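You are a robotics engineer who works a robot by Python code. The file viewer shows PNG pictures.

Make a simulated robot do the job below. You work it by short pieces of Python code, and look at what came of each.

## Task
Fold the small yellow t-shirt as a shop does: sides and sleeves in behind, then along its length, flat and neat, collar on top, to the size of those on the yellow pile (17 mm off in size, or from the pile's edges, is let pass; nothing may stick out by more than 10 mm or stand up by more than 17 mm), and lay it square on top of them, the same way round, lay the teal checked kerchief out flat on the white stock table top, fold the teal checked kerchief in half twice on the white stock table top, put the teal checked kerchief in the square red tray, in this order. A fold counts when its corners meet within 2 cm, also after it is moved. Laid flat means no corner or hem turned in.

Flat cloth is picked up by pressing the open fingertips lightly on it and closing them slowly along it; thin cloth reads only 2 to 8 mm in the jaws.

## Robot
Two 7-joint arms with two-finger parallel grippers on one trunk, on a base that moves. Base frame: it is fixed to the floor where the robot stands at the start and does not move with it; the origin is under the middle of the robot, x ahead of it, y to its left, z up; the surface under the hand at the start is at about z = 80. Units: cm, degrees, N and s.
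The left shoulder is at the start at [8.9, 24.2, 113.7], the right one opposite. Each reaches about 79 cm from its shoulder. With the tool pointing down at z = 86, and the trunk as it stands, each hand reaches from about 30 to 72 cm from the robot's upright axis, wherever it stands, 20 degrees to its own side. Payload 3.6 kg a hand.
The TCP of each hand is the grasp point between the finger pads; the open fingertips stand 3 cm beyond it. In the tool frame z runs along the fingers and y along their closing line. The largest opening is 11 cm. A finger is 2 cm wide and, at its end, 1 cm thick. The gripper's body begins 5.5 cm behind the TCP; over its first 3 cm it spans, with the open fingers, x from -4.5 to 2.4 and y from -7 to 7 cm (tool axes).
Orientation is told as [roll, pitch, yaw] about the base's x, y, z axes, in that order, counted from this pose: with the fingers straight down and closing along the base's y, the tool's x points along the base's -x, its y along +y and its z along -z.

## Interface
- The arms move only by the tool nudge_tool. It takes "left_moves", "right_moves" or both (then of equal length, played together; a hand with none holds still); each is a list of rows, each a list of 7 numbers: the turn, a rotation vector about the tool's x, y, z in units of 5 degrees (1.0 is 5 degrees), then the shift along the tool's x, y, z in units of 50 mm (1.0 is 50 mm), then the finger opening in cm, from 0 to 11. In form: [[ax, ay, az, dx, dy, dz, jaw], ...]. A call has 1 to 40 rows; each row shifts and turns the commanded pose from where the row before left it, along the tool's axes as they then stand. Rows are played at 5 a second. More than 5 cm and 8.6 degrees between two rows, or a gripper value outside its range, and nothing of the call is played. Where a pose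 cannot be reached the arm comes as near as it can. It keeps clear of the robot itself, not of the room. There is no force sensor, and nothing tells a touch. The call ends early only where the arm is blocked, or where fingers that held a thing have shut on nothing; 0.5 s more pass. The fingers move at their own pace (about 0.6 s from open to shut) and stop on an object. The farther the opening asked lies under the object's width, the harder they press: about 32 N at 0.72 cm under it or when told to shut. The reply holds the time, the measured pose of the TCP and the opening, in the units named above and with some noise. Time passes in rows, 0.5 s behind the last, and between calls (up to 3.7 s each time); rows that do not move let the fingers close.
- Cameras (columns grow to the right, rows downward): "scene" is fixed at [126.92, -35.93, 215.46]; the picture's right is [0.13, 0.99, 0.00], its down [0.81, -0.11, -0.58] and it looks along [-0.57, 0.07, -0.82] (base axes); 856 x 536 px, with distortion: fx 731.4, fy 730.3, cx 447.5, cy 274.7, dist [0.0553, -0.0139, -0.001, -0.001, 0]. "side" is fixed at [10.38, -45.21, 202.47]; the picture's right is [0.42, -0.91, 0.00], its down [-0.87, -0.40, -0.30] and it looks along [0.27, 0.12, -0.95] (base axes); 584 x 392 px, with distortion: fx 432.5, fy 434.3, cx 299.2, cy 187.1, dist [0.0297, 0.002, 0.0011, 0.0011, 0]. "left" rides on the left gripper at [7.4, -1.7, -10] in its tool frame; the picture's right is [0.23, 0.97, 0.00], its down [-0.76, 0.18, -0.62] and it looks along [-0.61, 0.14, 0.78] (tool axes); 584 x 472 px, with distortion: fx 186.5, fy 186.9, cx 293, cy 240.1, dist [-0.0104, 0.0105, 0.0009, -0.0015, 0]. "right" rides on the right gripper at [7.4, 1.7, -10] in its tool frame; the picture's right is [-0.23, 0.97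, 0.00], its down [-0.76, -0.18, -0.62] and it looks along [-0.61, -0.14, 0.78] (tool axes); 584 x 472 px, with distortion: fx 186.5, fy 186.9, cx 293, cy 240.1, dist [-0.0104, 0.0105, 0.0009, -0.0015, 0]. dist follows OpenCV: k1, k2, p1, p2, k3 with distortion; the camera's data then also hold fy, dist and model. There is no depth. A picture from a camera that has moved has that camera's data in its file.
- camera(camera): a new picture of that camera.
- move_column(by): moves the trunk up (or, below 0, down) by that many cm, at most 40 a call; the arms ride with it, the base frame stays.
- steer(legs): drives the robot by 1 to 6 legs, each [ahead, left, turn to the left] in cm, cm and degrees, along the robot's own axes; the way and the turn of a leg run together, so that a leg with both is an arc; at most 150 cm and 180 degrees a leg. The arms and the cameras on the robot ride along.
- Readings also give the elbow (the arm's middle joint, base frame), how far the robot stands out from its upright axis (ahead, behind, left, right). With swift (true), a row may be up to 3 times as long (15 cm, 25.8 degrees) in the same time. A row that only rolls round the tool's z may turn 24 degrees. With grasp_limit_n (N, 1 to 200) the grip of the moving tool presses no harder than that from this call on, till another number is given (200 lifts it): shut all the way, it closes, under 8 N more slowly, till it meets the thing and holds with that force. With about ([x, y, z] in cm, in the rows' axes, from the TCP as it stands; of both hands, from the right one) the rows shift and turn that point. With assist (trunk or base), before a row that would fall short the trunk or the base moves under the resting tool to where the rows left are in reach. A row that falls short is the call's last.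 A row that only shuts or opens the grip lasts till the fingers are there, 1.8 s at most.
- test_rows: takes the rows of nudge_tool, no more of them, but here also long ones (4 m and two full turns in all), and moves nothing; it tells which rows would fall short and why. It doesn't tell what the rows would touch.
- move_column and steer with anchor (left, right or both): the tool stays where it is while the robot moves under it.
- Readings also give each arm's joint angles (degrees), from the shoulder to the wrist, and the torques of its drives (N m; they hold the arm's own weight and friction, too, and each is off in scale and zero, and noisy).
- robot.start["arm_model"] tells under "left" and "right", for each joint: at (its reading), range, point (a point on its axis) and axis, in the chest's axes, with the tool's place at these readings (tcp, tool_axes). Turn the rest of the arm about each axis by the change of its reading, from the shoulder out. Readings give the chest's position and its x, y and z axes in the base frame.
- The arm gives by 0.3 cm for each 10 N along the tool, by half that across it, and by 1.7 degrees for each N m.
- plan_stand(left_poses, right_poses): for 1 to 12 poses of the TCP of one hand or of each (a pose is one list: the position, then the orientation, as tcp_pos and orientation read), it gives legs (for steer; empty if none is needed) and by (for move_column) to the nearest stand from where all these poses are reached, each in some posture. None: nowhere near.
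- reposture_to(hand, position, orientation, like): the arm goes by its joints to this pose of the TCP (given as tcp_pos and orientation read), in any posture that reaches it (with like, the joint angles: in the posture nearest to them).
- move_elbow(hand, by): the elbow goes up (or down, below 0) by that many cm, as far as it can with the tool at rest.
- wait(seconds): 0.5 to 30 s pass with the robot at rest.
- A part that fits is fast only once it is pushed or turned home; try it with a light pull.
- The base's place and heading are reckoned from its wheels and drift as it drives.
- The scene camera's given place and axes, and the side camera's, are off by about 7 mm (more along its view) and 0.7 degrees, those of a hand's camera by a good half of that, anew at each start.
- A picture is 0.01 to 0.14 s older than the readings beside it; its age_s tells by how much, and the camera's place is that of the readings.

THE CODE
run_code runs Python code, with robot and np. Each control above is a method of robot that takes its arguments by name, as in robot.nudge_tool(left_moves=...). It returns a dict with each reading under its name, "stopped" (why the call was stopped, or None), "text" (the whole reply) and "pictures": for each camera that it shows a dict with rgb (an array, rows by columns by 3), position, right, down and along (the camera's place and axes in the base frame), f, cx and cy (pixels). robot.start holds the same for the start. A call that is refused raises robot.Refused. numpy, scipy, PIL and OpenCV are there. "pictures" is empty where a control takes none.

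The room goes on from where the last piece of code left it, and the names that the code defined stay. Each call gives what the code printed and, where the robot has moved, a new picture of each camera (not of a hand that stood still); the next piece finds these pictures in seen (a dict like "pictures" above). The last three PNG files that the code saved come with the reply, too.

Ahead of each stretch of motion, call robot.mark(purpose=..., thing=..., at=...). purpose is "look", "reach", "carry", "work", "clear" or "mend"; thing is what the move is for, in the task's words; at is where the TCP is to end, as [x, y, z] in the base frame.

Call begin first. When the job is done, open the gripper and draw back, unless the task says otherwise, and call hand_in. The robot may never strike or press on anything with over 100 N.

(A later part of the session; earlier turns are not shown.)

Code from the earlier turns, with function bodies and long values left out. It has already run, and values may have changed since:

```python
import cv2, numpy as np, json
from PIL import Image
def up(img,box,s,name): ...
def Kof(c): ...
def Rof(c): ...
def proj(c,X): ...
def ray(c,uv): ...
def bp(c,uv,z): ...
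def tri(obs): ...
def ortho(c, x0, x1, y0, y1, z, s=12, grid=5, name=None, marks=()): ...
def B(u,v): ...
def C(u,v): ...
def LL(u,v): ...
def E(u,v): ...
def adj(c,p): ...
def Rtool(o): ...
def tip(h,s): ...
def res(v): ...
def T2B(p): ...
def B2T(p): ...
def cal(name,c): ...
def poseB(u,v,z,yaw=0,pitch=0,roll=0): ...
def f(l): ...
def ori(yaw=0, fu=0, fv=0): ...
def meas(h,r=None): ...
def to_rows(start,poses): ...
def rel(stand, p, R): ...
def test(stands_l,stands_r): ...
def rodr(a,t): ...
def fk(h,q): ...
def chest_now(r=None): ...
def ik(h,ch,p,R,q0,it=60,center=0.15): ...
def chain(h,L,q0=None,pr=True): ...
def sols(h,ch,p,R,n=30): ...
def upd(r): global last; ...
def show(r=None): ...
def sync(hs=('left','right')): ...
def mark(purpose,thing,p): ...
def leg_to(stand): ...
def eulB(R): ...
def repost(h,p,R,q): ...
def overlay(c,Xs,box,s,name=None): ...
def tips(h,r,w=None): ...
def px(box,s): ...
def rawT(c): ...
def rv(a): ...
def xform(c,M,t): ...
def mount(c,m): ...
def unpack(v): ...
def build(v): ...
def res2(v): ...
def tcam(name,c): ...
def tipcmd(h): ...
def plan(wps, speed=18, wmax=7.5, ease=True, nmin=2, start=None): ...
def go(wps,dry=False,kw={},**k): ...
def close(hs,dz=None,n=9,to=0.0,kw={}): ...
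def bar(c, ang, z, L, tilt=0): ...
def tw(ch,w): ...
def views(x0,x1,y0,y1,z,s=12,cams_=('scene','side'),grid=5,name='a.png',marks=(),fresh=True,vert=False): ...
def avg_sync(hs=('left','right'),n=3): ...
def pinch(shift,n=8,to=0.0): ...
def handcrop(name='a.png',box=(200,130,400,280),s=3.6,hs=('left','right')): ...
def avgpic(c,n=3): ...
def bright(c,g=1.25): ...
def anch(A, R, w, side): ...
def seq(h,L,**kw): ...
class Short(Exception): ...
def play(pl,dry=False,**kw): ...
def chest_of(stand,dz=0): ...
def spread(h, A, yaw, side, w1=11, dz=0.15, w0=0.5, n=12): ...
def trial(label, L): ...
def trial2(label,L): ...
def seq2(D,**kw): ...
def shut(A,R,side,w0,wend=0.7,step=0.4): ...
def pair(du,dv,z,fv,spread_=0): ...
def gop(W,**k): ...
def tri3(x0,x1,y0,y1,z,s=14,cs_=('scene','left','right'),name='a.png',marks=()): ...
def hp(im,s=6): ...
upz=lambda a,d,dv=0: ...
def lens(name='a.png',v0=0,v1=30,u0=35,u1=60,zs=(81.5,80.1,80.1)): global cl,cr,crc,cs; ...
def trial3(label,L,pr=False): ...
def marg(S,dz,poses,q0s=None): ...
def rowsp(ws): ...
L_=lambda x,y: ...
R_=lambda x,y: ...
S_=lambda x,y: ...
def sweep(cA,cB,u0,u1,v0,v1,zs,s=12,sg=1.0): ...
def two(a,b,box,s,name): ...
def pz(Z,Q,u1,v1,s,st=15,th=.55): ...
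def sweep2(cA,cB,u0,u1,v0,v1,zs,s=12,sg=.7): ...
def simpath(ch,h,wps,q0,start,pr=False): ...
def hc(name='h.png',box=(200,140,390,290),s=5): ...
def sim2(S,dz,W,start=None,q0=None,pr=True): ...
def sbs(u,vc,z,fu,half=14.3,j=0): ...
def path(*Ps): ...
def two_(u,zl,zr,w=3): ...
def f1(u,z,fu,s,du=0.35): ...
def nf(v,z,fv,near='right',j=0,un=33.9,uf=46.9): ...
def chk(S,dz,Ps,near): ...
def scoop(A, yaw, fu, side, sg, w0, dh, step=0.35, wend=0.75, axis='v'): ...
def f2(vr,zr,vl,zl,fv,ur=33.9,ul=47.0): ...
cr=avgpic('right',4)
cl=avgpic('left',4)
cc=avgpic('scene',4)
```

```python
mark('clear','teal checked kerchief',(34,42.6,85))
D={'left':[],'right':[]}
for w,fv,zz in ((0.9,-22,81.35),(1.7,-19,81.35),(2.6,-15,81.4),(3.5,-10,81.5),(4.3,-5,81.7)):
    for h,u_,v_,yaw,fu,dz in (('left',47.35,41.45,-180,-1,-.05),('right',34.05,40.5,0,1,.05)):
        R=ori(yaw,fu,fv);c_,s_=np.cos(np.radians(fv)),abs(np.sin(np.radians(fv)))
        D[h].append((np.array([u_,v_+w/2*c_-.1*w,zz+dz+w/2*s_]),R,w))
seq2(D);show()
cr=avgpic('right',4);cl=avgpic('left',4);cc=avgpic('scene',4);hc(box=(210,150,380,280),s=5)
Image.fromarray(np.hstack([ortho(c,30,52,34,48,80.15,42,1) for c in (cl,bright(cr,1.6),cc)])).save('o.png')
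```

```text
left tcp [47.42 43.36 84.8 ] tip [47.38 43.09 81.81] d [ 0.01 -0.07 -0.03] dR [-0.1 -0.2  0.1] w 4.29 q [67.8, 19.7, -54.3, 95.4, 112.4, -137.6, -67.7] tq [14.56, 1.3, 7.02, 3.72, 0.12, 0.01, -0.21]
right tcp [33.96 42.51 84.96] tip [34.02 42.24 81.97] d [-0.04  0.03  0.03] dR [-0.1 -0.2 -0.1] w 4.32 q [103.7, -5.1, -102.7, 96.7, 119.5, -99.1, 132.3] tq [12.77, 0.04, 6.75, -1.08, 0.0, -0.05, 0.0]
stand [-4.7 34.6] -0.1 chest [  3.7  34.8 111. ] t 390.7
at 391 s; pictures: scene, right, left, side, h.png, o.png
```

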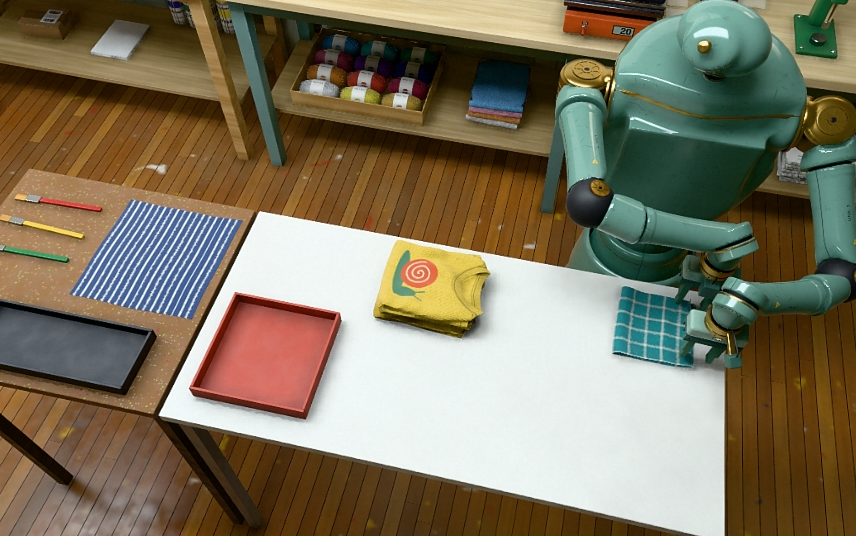

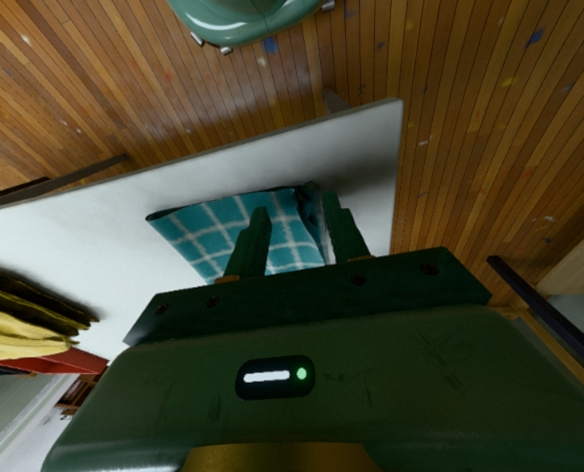

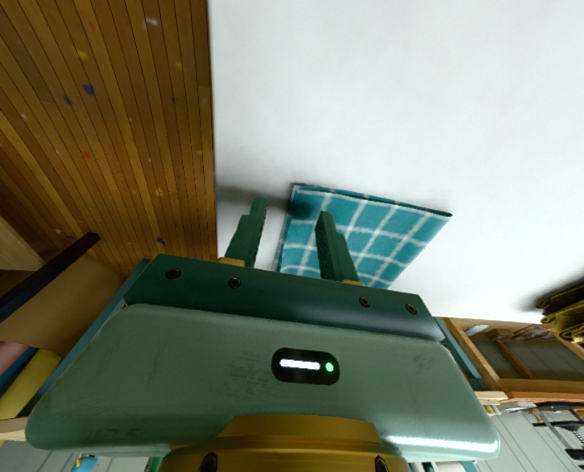

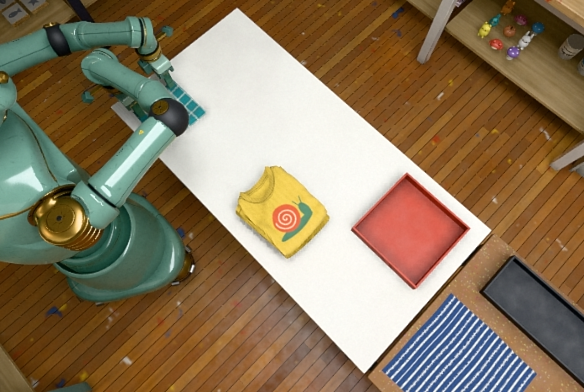

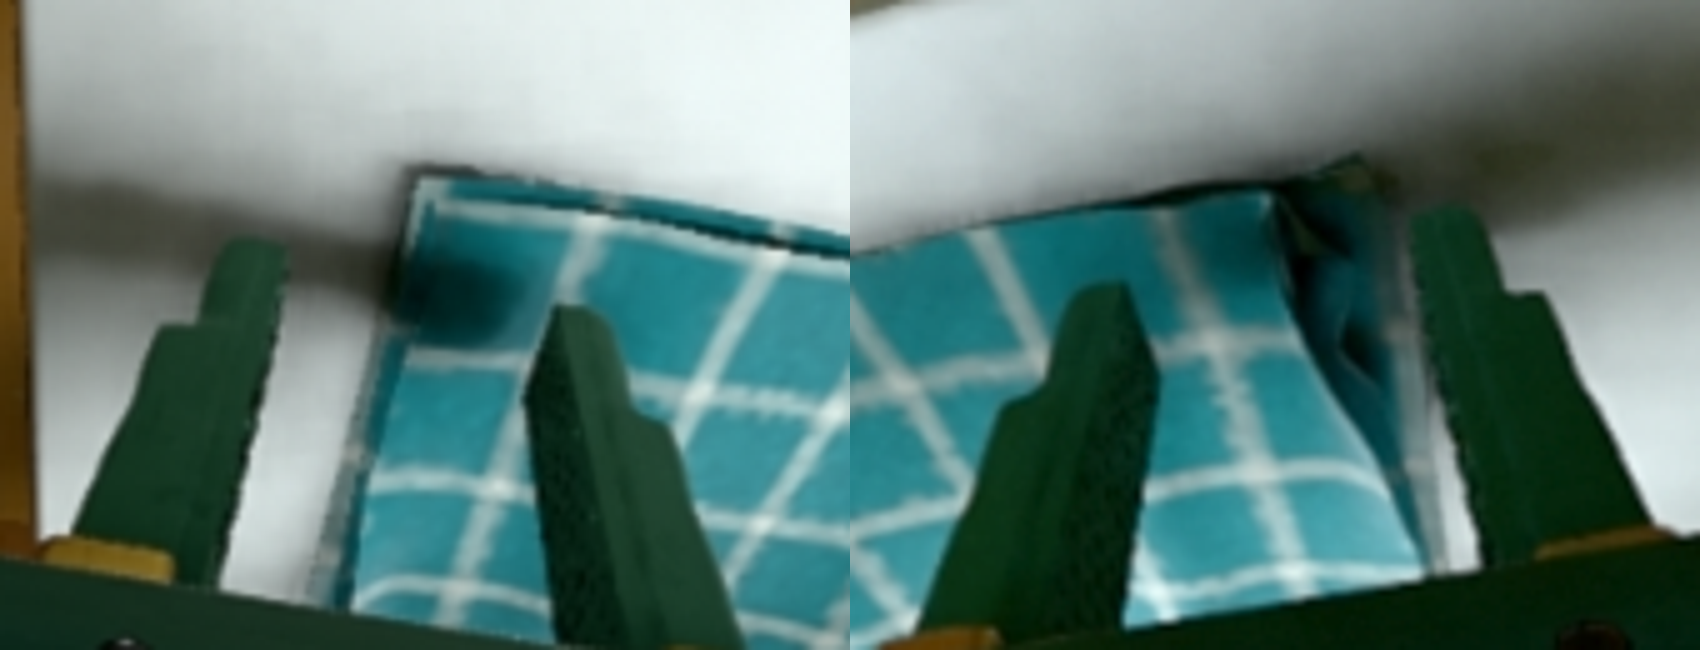

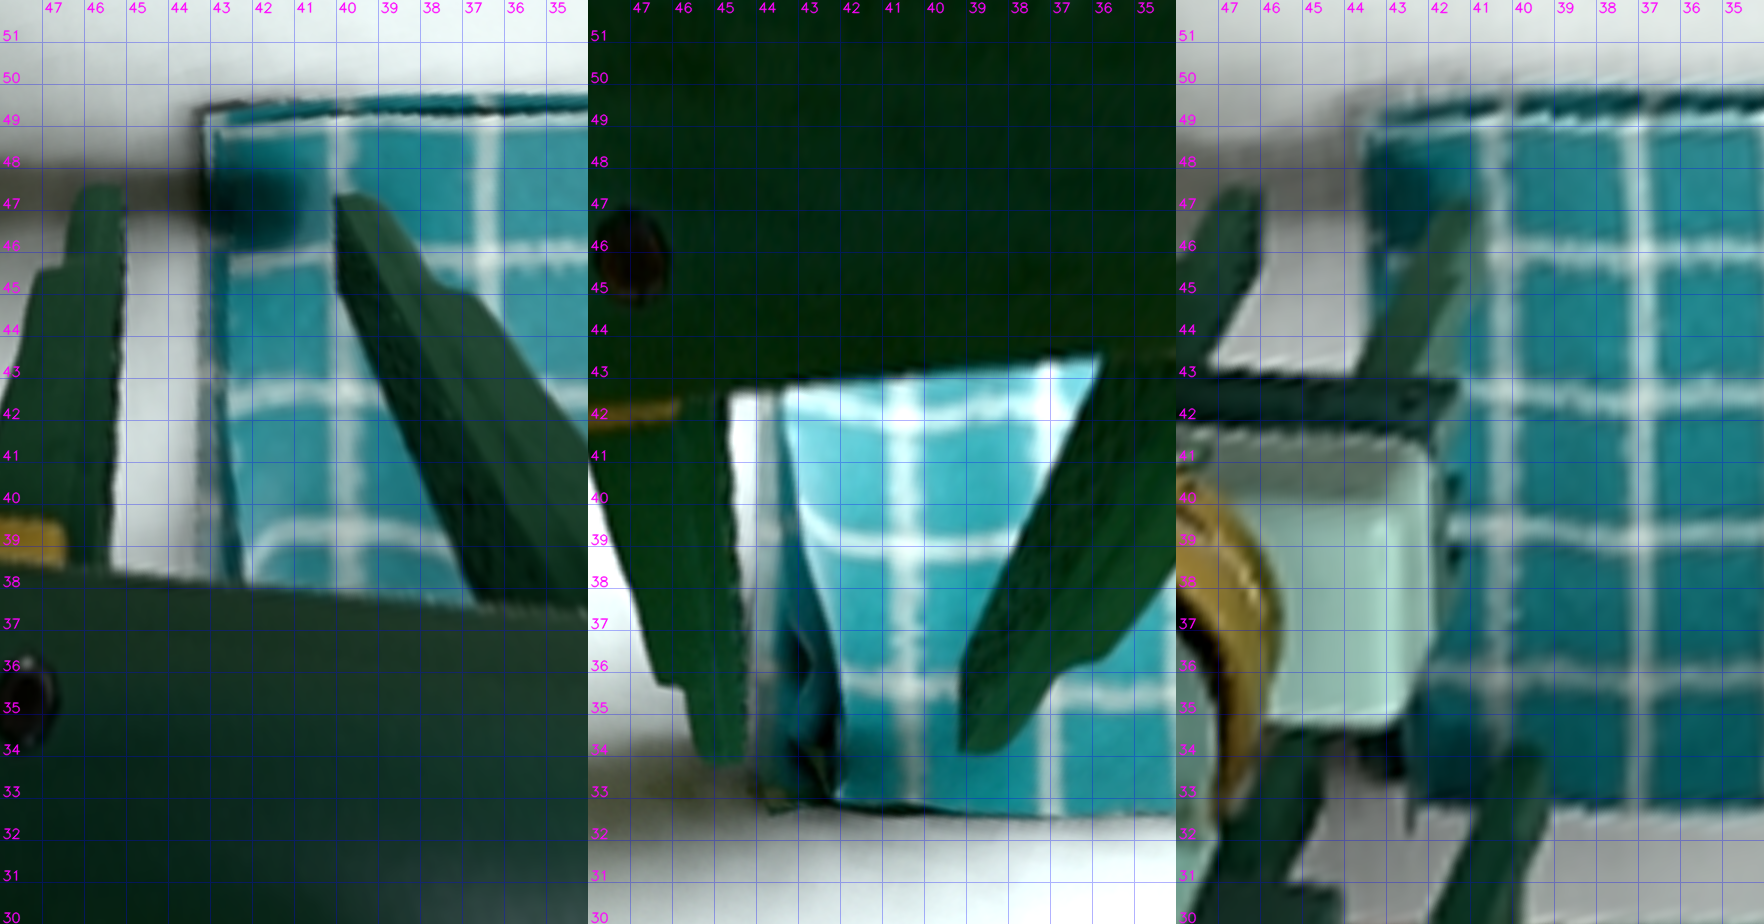

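```python
mark('work','teal checked kerchief',(33.9,45,83.5))
P=lambda vf,z,fv=3:anch((33.85,vf,z),ori(0,1,fv),4.3,-1)
seq('right',[P(40.2,81.7,-2),P(40.4,81.2,1),P(40.9,80.95),P(41.5,80.9),P(42.1,80.9),P(42.6,80.85),P(42.9,80.7),P(42.95,80.45),P(42.95,80.3)]);show()
mark('clear','teal checked kerchief',(34,42,89))
go({'right':[P(42.95,82.5),((34,42,86.5),ori(0,1),4.3)],'left':[((47.4,43,83.5),None,None),((47.4,41.5,86.5),ori(-180,-1),4.3)]},speed=12);show()
cr=avgpic('right',6);cl=avgpic('left',6);cc=avgpic('scene',6);hc(box=(210,130,380,280),s=5)
Image.fromarray(np.hstack([ortho(c,30,52,34,48,80.15,42,1) for c in (cl,bright(cr,1.6),cc)])).save('o.png')
```

```text
left tcp [47.41 43.33 84.83] tip [47.37 43.06 81.84] d [ 0.   -0.09  0.  ] dR [-0.1 -0.3  0.1] w 4.29 q [67.9, 19.8, -54.3, 95.5, 112.5, -137.6, -67.7] tq [14.07, 0.27, 7.34, 3.7, -0.04, 0.08, -0.18]
right tcp [33.76 44.89 83.59] tip [33.82 45.05 80.59] d [-0.04 -0.05  0.18] dR [-0.  -0.1 -0.2] w 4.32 q [98.1, -3.9, -100.0, 97.1, 110.2, -93.7, 130.4] tq [10.98, -1.62, 4.78, -0.38, 0.08, 0.12, 0.12]
stand [-4.7 34.6] -0.1 chest [  3.7  34.7 111. ] t 392.8
left tcp [47.36 41.45 89.51] tip [47.3  41.45 86.51] d [-0.09 -0.05  0.01] dR [-0.   0.1  0.1] w 4.29 q [80.4, 17.5, -63.5, 92.9, 124.2, -141.2, -57.9] tq [14.49, 0.65, 7.9, 2.73, 0.12, 0.01, -0.11]
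right tcp [33.96 42.   89.45] tip [34.01 42.   86.45] d [ 0.01 -0.   -0.05] dR [ 0.1  0.1 -0.1] w 4.32 q [107.0, -0.1, -97.6, 102.4, 121.5, -98.2, 132.2] tq [13.08, -0.25, 6.87, -1.3, 0.1, -0.16, 0.05]
stand [-4.7 34.6] -0.1 chest [  3.6  34.7 111.1] t 394.3
at 394 s; pictures: scene, right, left, side, h.png, o.png
```

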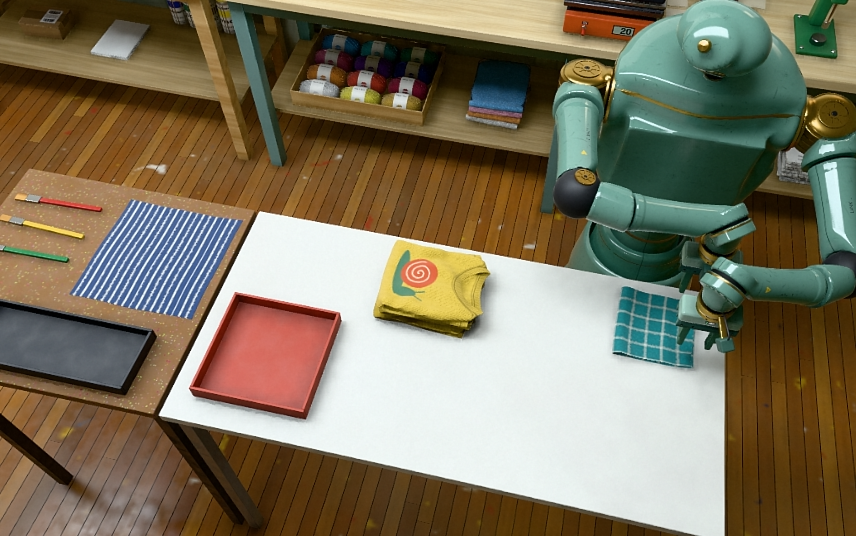

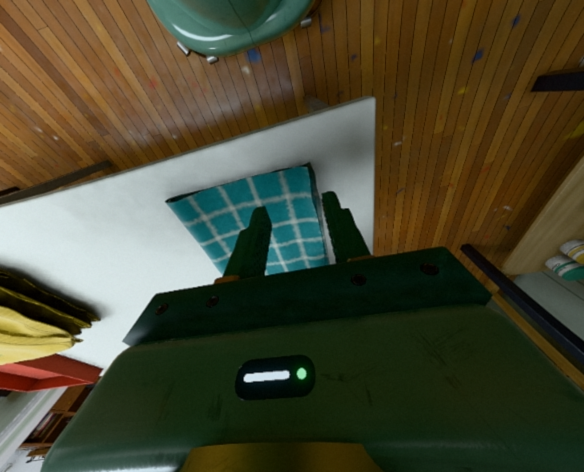

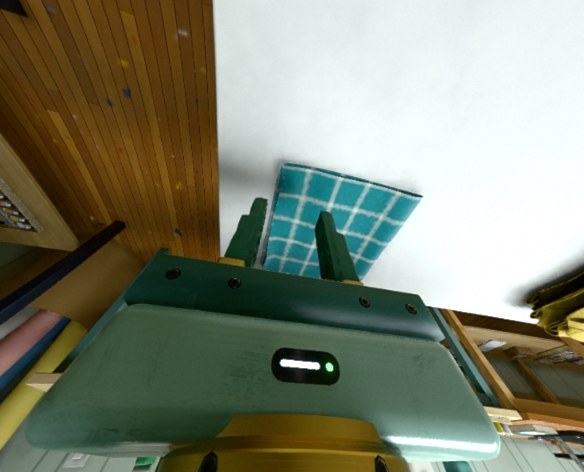

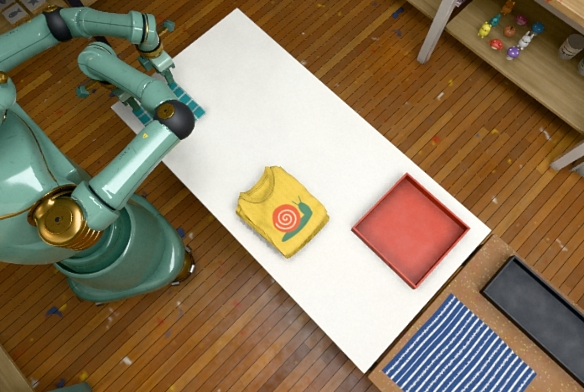

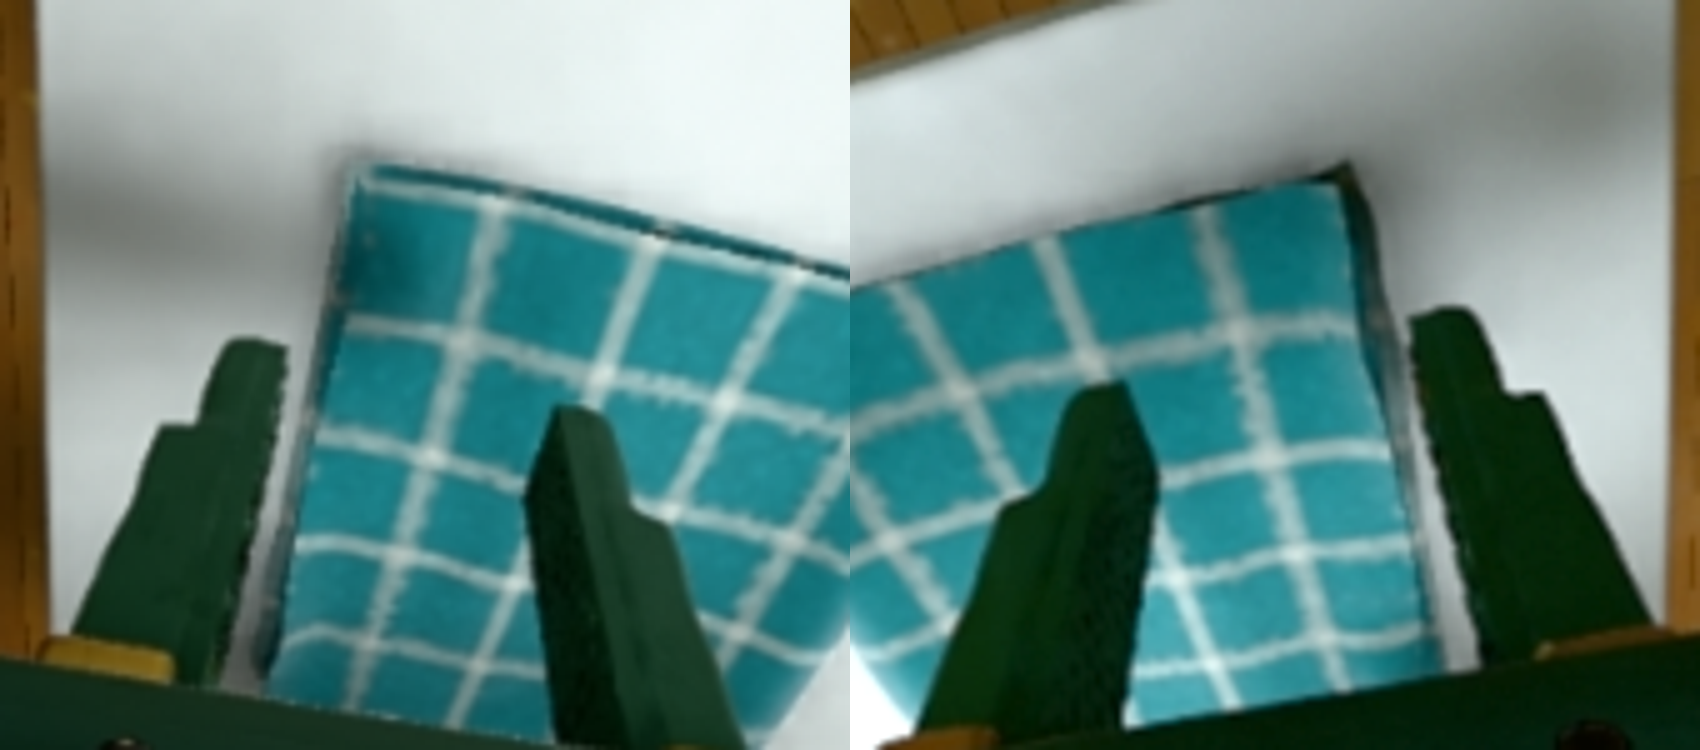

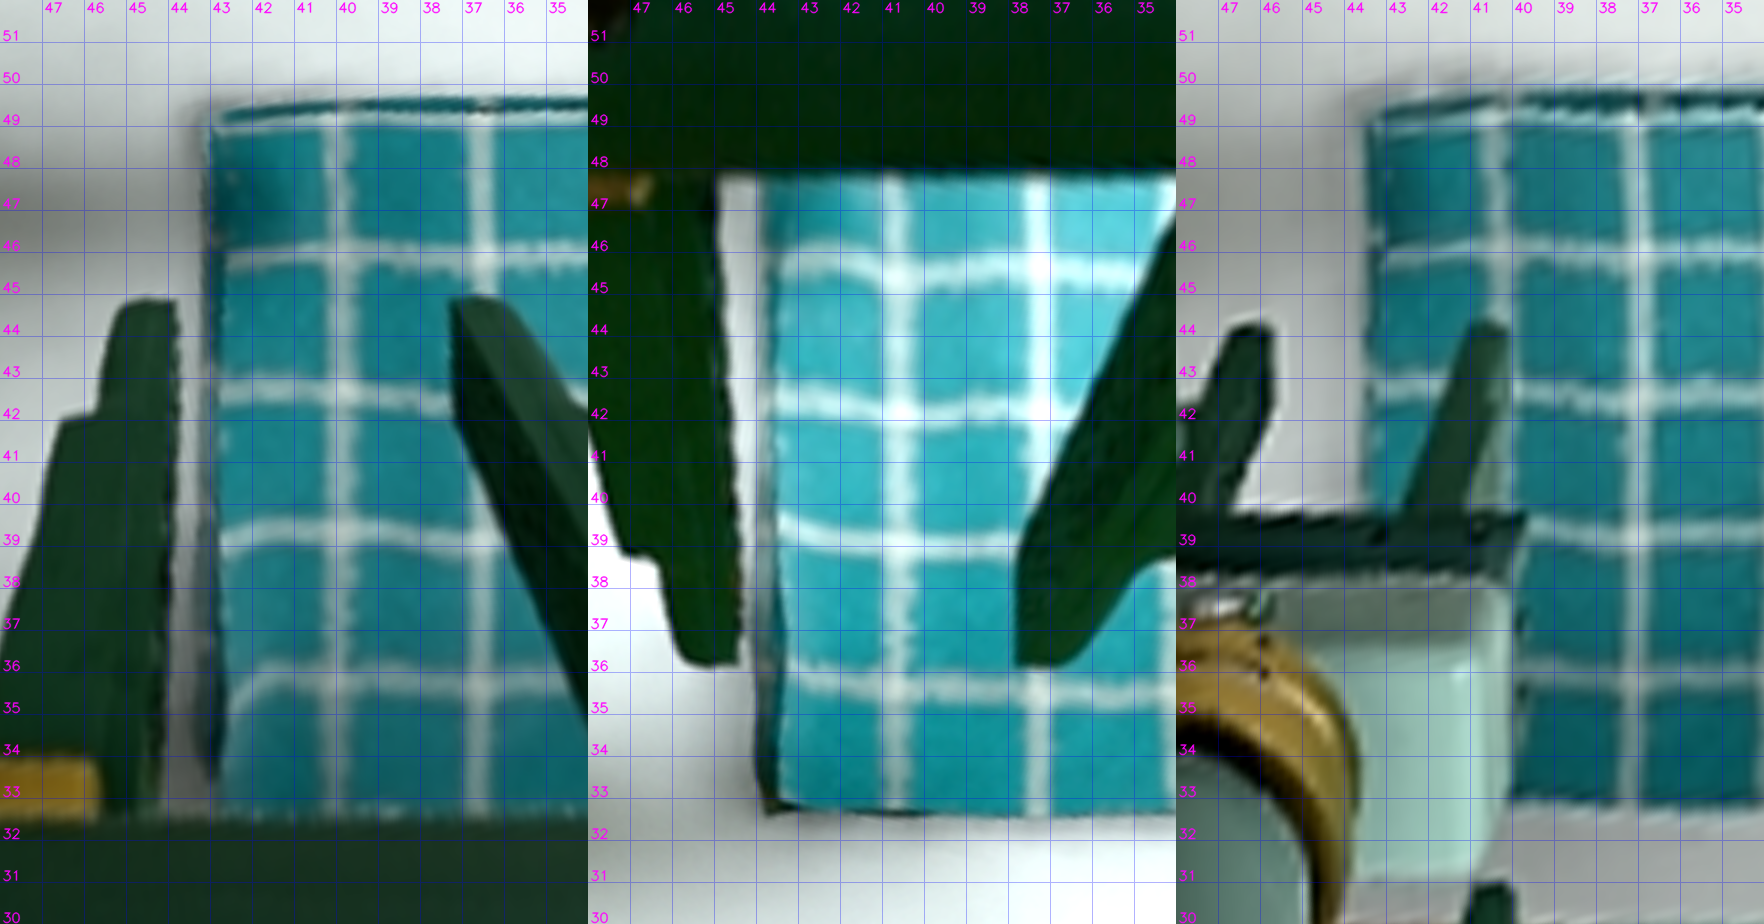

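```python
mark('reach','teal checked kerchief',(34.4,28.5,83.2))
go({'left':[((47.5,33,85.3),ori(-180,-1,1),4.2),((47.5,27.9,83.3),ori(-180,-1,2.3),4.2)],'right':[((34.3,33.5,85.3),ori(0,1,1),4.2),((34.4,28.6,83.4),ori(0,1,2.3),4.2)]},speed=16);show()
cr=avgpic('right',6);cl=avgpic('left',6);cc=avgpic('scene',4);hc(box=(210,130,380,280),s=5)
Image.fromarray(np.hstack([ortho(cl,41,52,23,35,80.3,60,1),ortho(bright(cr,1.4),29,40,23,35,80.3,60,1)])).save('o.png')
ortho(cc,51,81,-57,-27,80.2,30,1,'o2.png');
```

```text
left tcp [47.45 27.65 86.28] tip [47.4  27.77 83.28] d [-0.1  -0.13 -0.02] dR [-0.  -0.1  0.2] w 4.29 q [80.1, -7.8, -66.2, 67.7, 108.4, -135.3, -62.6] tq [13.7, -1.83, 6.2, 4.22, -0.06, -0.04, -0.05]
right tcp [34.36 28.44 86.35] tip [34.4  28.55 83.35] d [ 0.01 -0.04 -0.05] dR [-0.1  0.1 -0.1] w 4.32 q [102.4, 26.5, -100.0, 123.4, 111.6, -95.5, 126.3] tq [13.26, -1.12, 6.45, -0.31, 0.1, -0.12, 0.01]
stand [-4.7 34.6] -0.1 chest [  3.7  34.7 111. ] t 396.1
at 396 s; pictures: scene, right, left, side, h.png, o.png, o2.png
```

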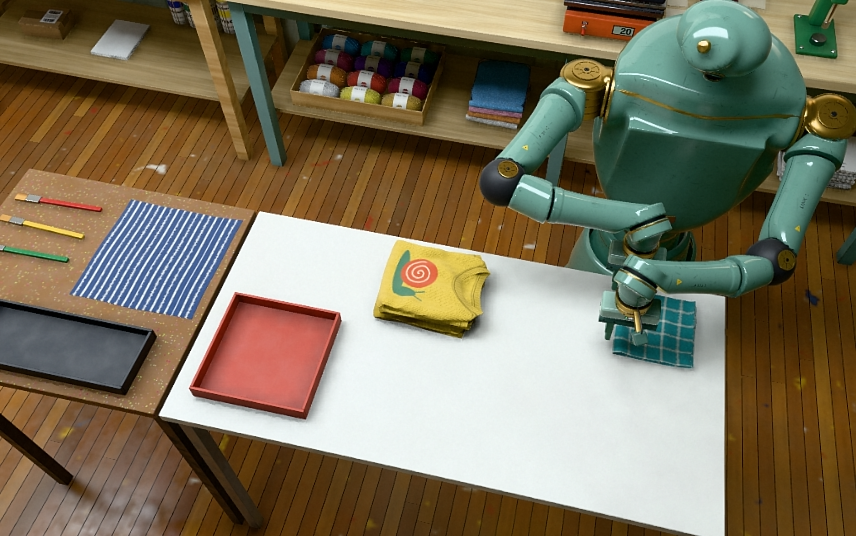

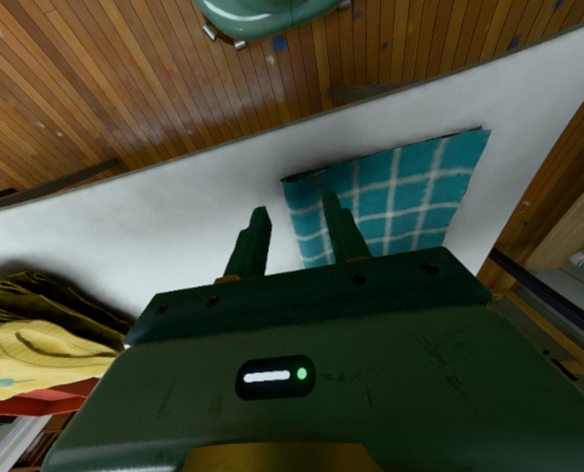

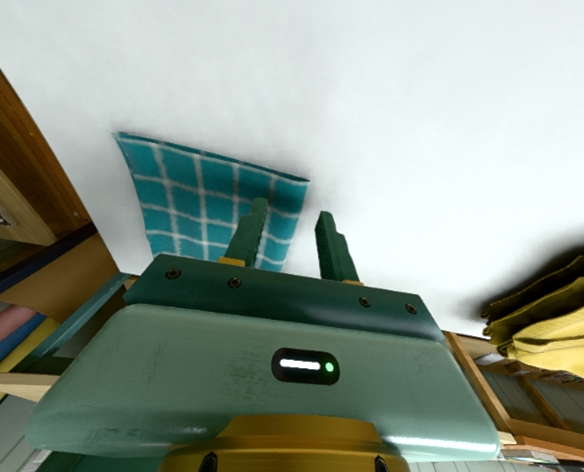

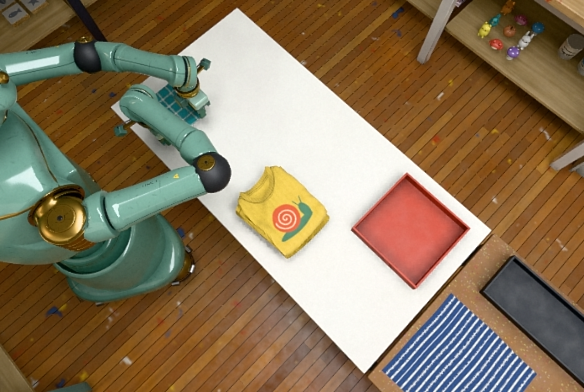

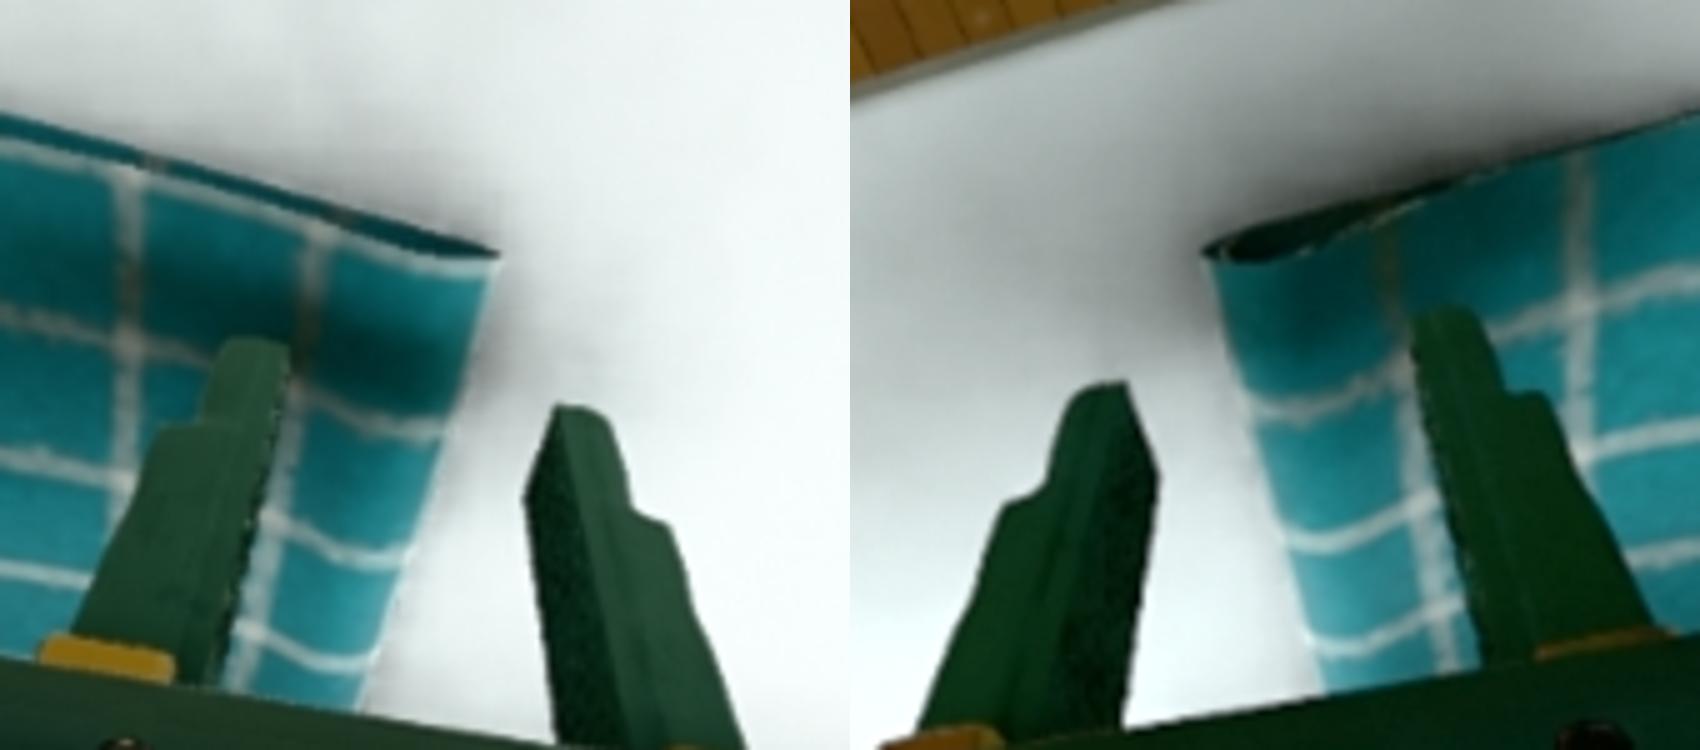

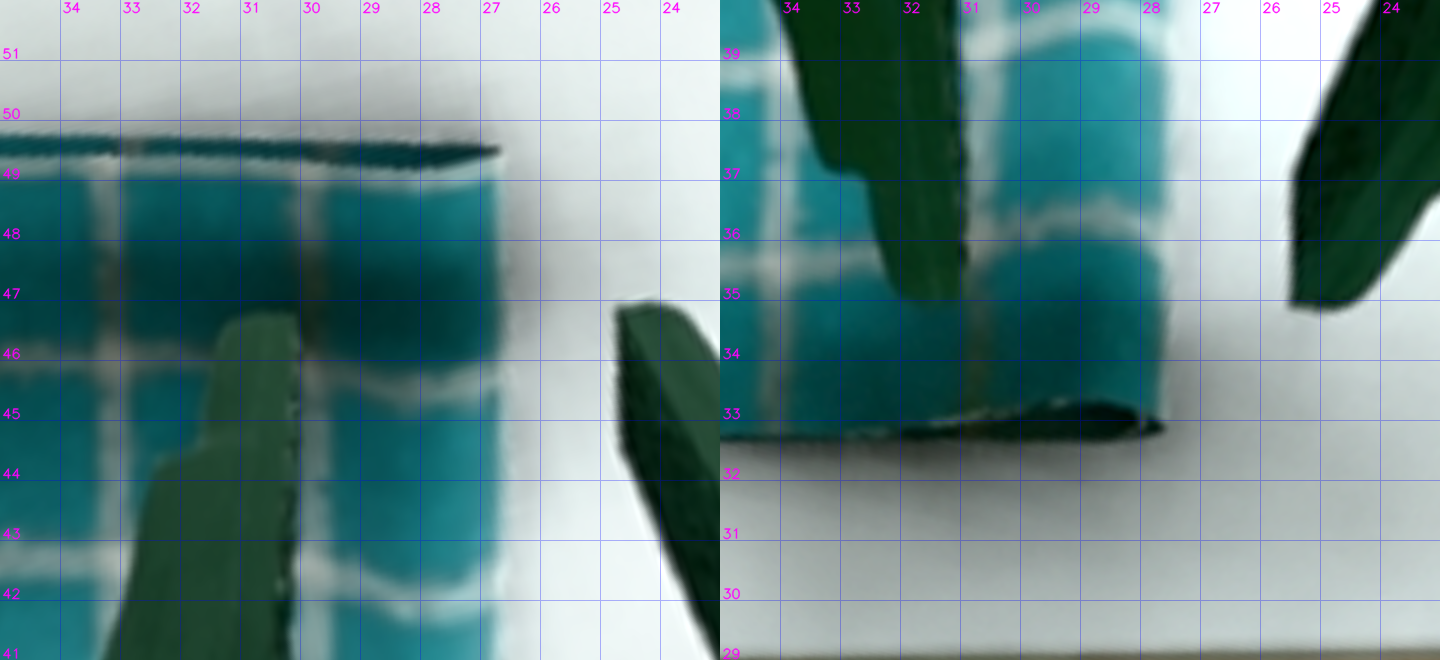

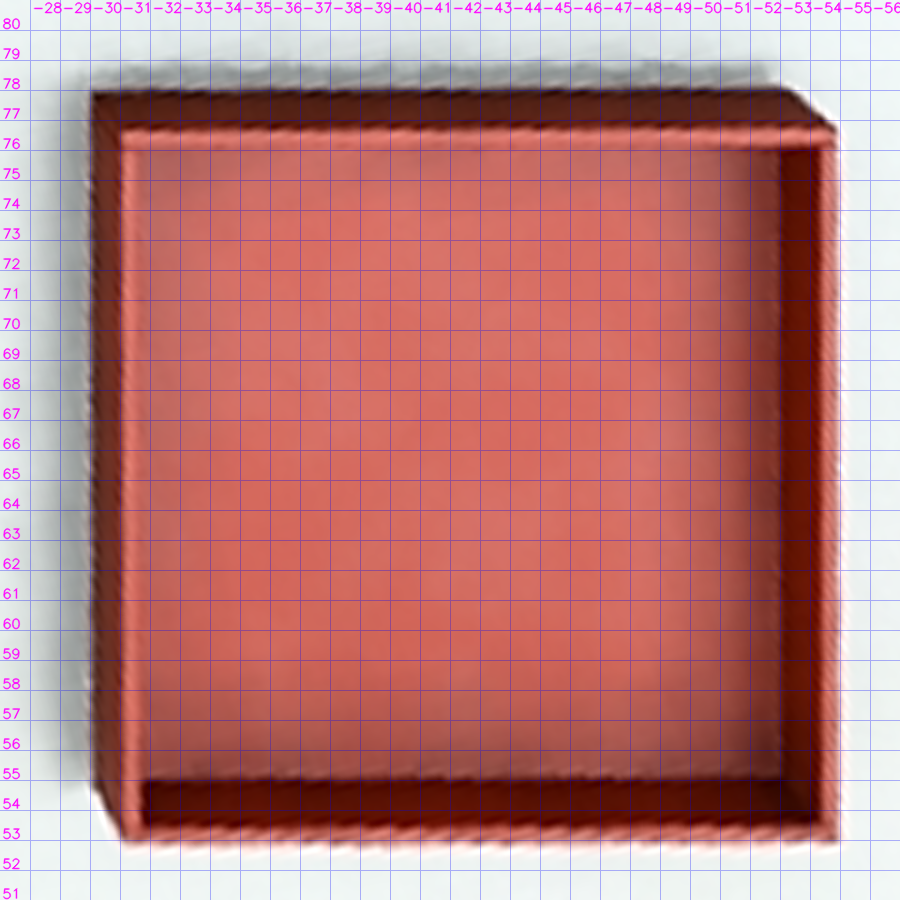

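```python
ALk=np.array([47.75,29.65,80.02]);ARk=np.array([34.45,30.55,80.28])
a=scoop(ALk,-180,-1,-1,1,4.0,.19,wend=.9);b=scoop(ARk,0,1,1,1,4.0,.19,wend=.9)
go({'left':[upz(a[0],1.2),a[0]],'right':[upz(b[0],1.2),b[0]]},speed=7);show()
seq2({'left':a[1:],'right':b[1:]});show()
cr=avgpic('right',4);cl=avgpic('left',4);hc(box=(170,140,380,280),s=4)
```

```text
left tcp [47.74 27.43 83.07] tip [47.7  27.55 80.07] d [-0.06 -0.1   0.13] dR [-0.1 -0.2  0.1] w 3.99 q [75.5, -9.4, -64.4, 64.3, 99.6, -131.8, -68.5] tq [13.34, -3.31, 5.17, 3.35, -0.04, 0.27, -0.06]
right tcp [34.42 28.44 83.4 ] tip [34.47 28.57 80.4 ] d [0.02 0.01 0.2 ] dR [ 0.1  0.1 -0.1] w 4.03 q [97.3, 26.5, -100.7, 121.7, 106.0, -94.9, 125.3] tq [11.48, -0.38, 5.37, -0.41, -0.22, 0.02, 0.04]
stand [-4.7 34.6] -0.1 chest [  3.6  34.8 111.1] t 397.4
left tcp [47.74 28.65 83.09] tip [47.67 28.99 80.11] d [-0.07 -0.19  0.15] dR [-0.3  0.2 -0.1] w 1.02 q [77.0, -9.1, -66.7, 63.6, 103.6, -136.2, -65.2] tq [12.31, -0.31, 4.95, 2.71, -0.14, -0.44, -0.09]
right tcp [34.5  29.67 83.44] tip [34.55 30.03 80.46] d [ 0.1  -0.08  0.24] dR [-0.  -0.  -0.1] w 0.43 q [95.1, 27.2, -98.6, 122.0, 103.0, -91.6, 123.5] tq [10.06, -0.81, 4.53, 1.05, 0.32, 0.36, 0.04]
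stand [-4.7 34.6] -0.2 chest [  3.6  34.7 111.1] t 399.7
at 400 s; pictures: scene, right, left, side, h.png
```

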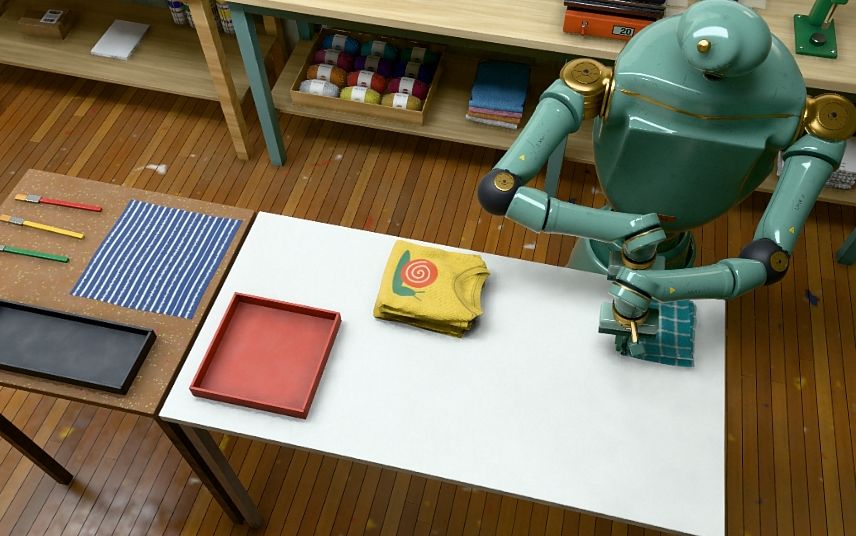

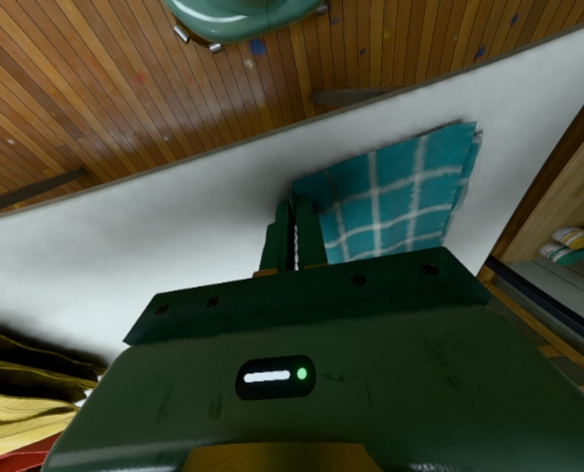

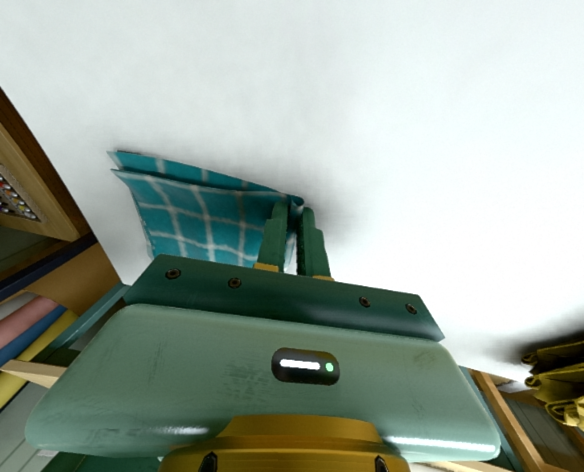

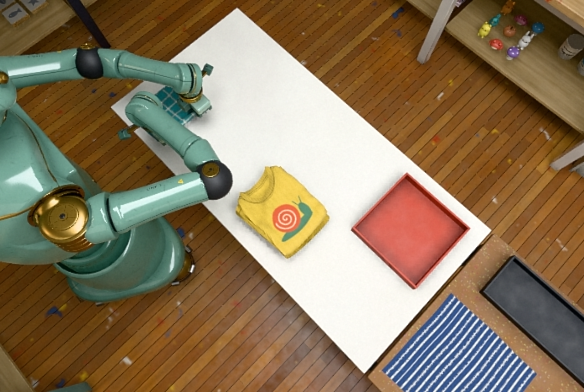

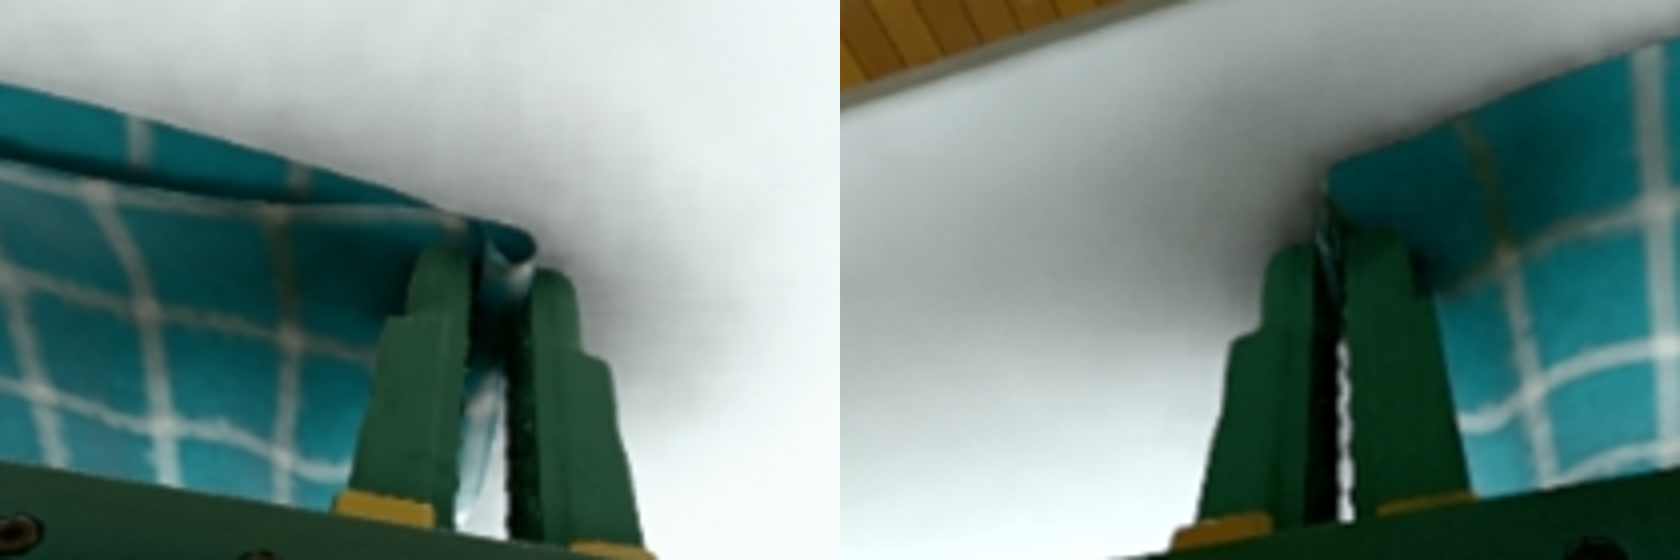

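```python
cr=avgpic('right',6);cl=avgpic('left',6);cc=avgpic('scene',8)
Image.fromarray(np.hstack([ortho(c,30,53,25,47,80.2,28,1) for c in (cl,bright(cr,1.5),cc)])).save('o.png')
up(cl['rgb'],(95,135,345,280),6,'l.png');up(bright(cr,1.5)['rgb'],(260,105,500,280),6,'r.png')
```

```text
at 400 s; pictures: o.png, l.png, r.png
```

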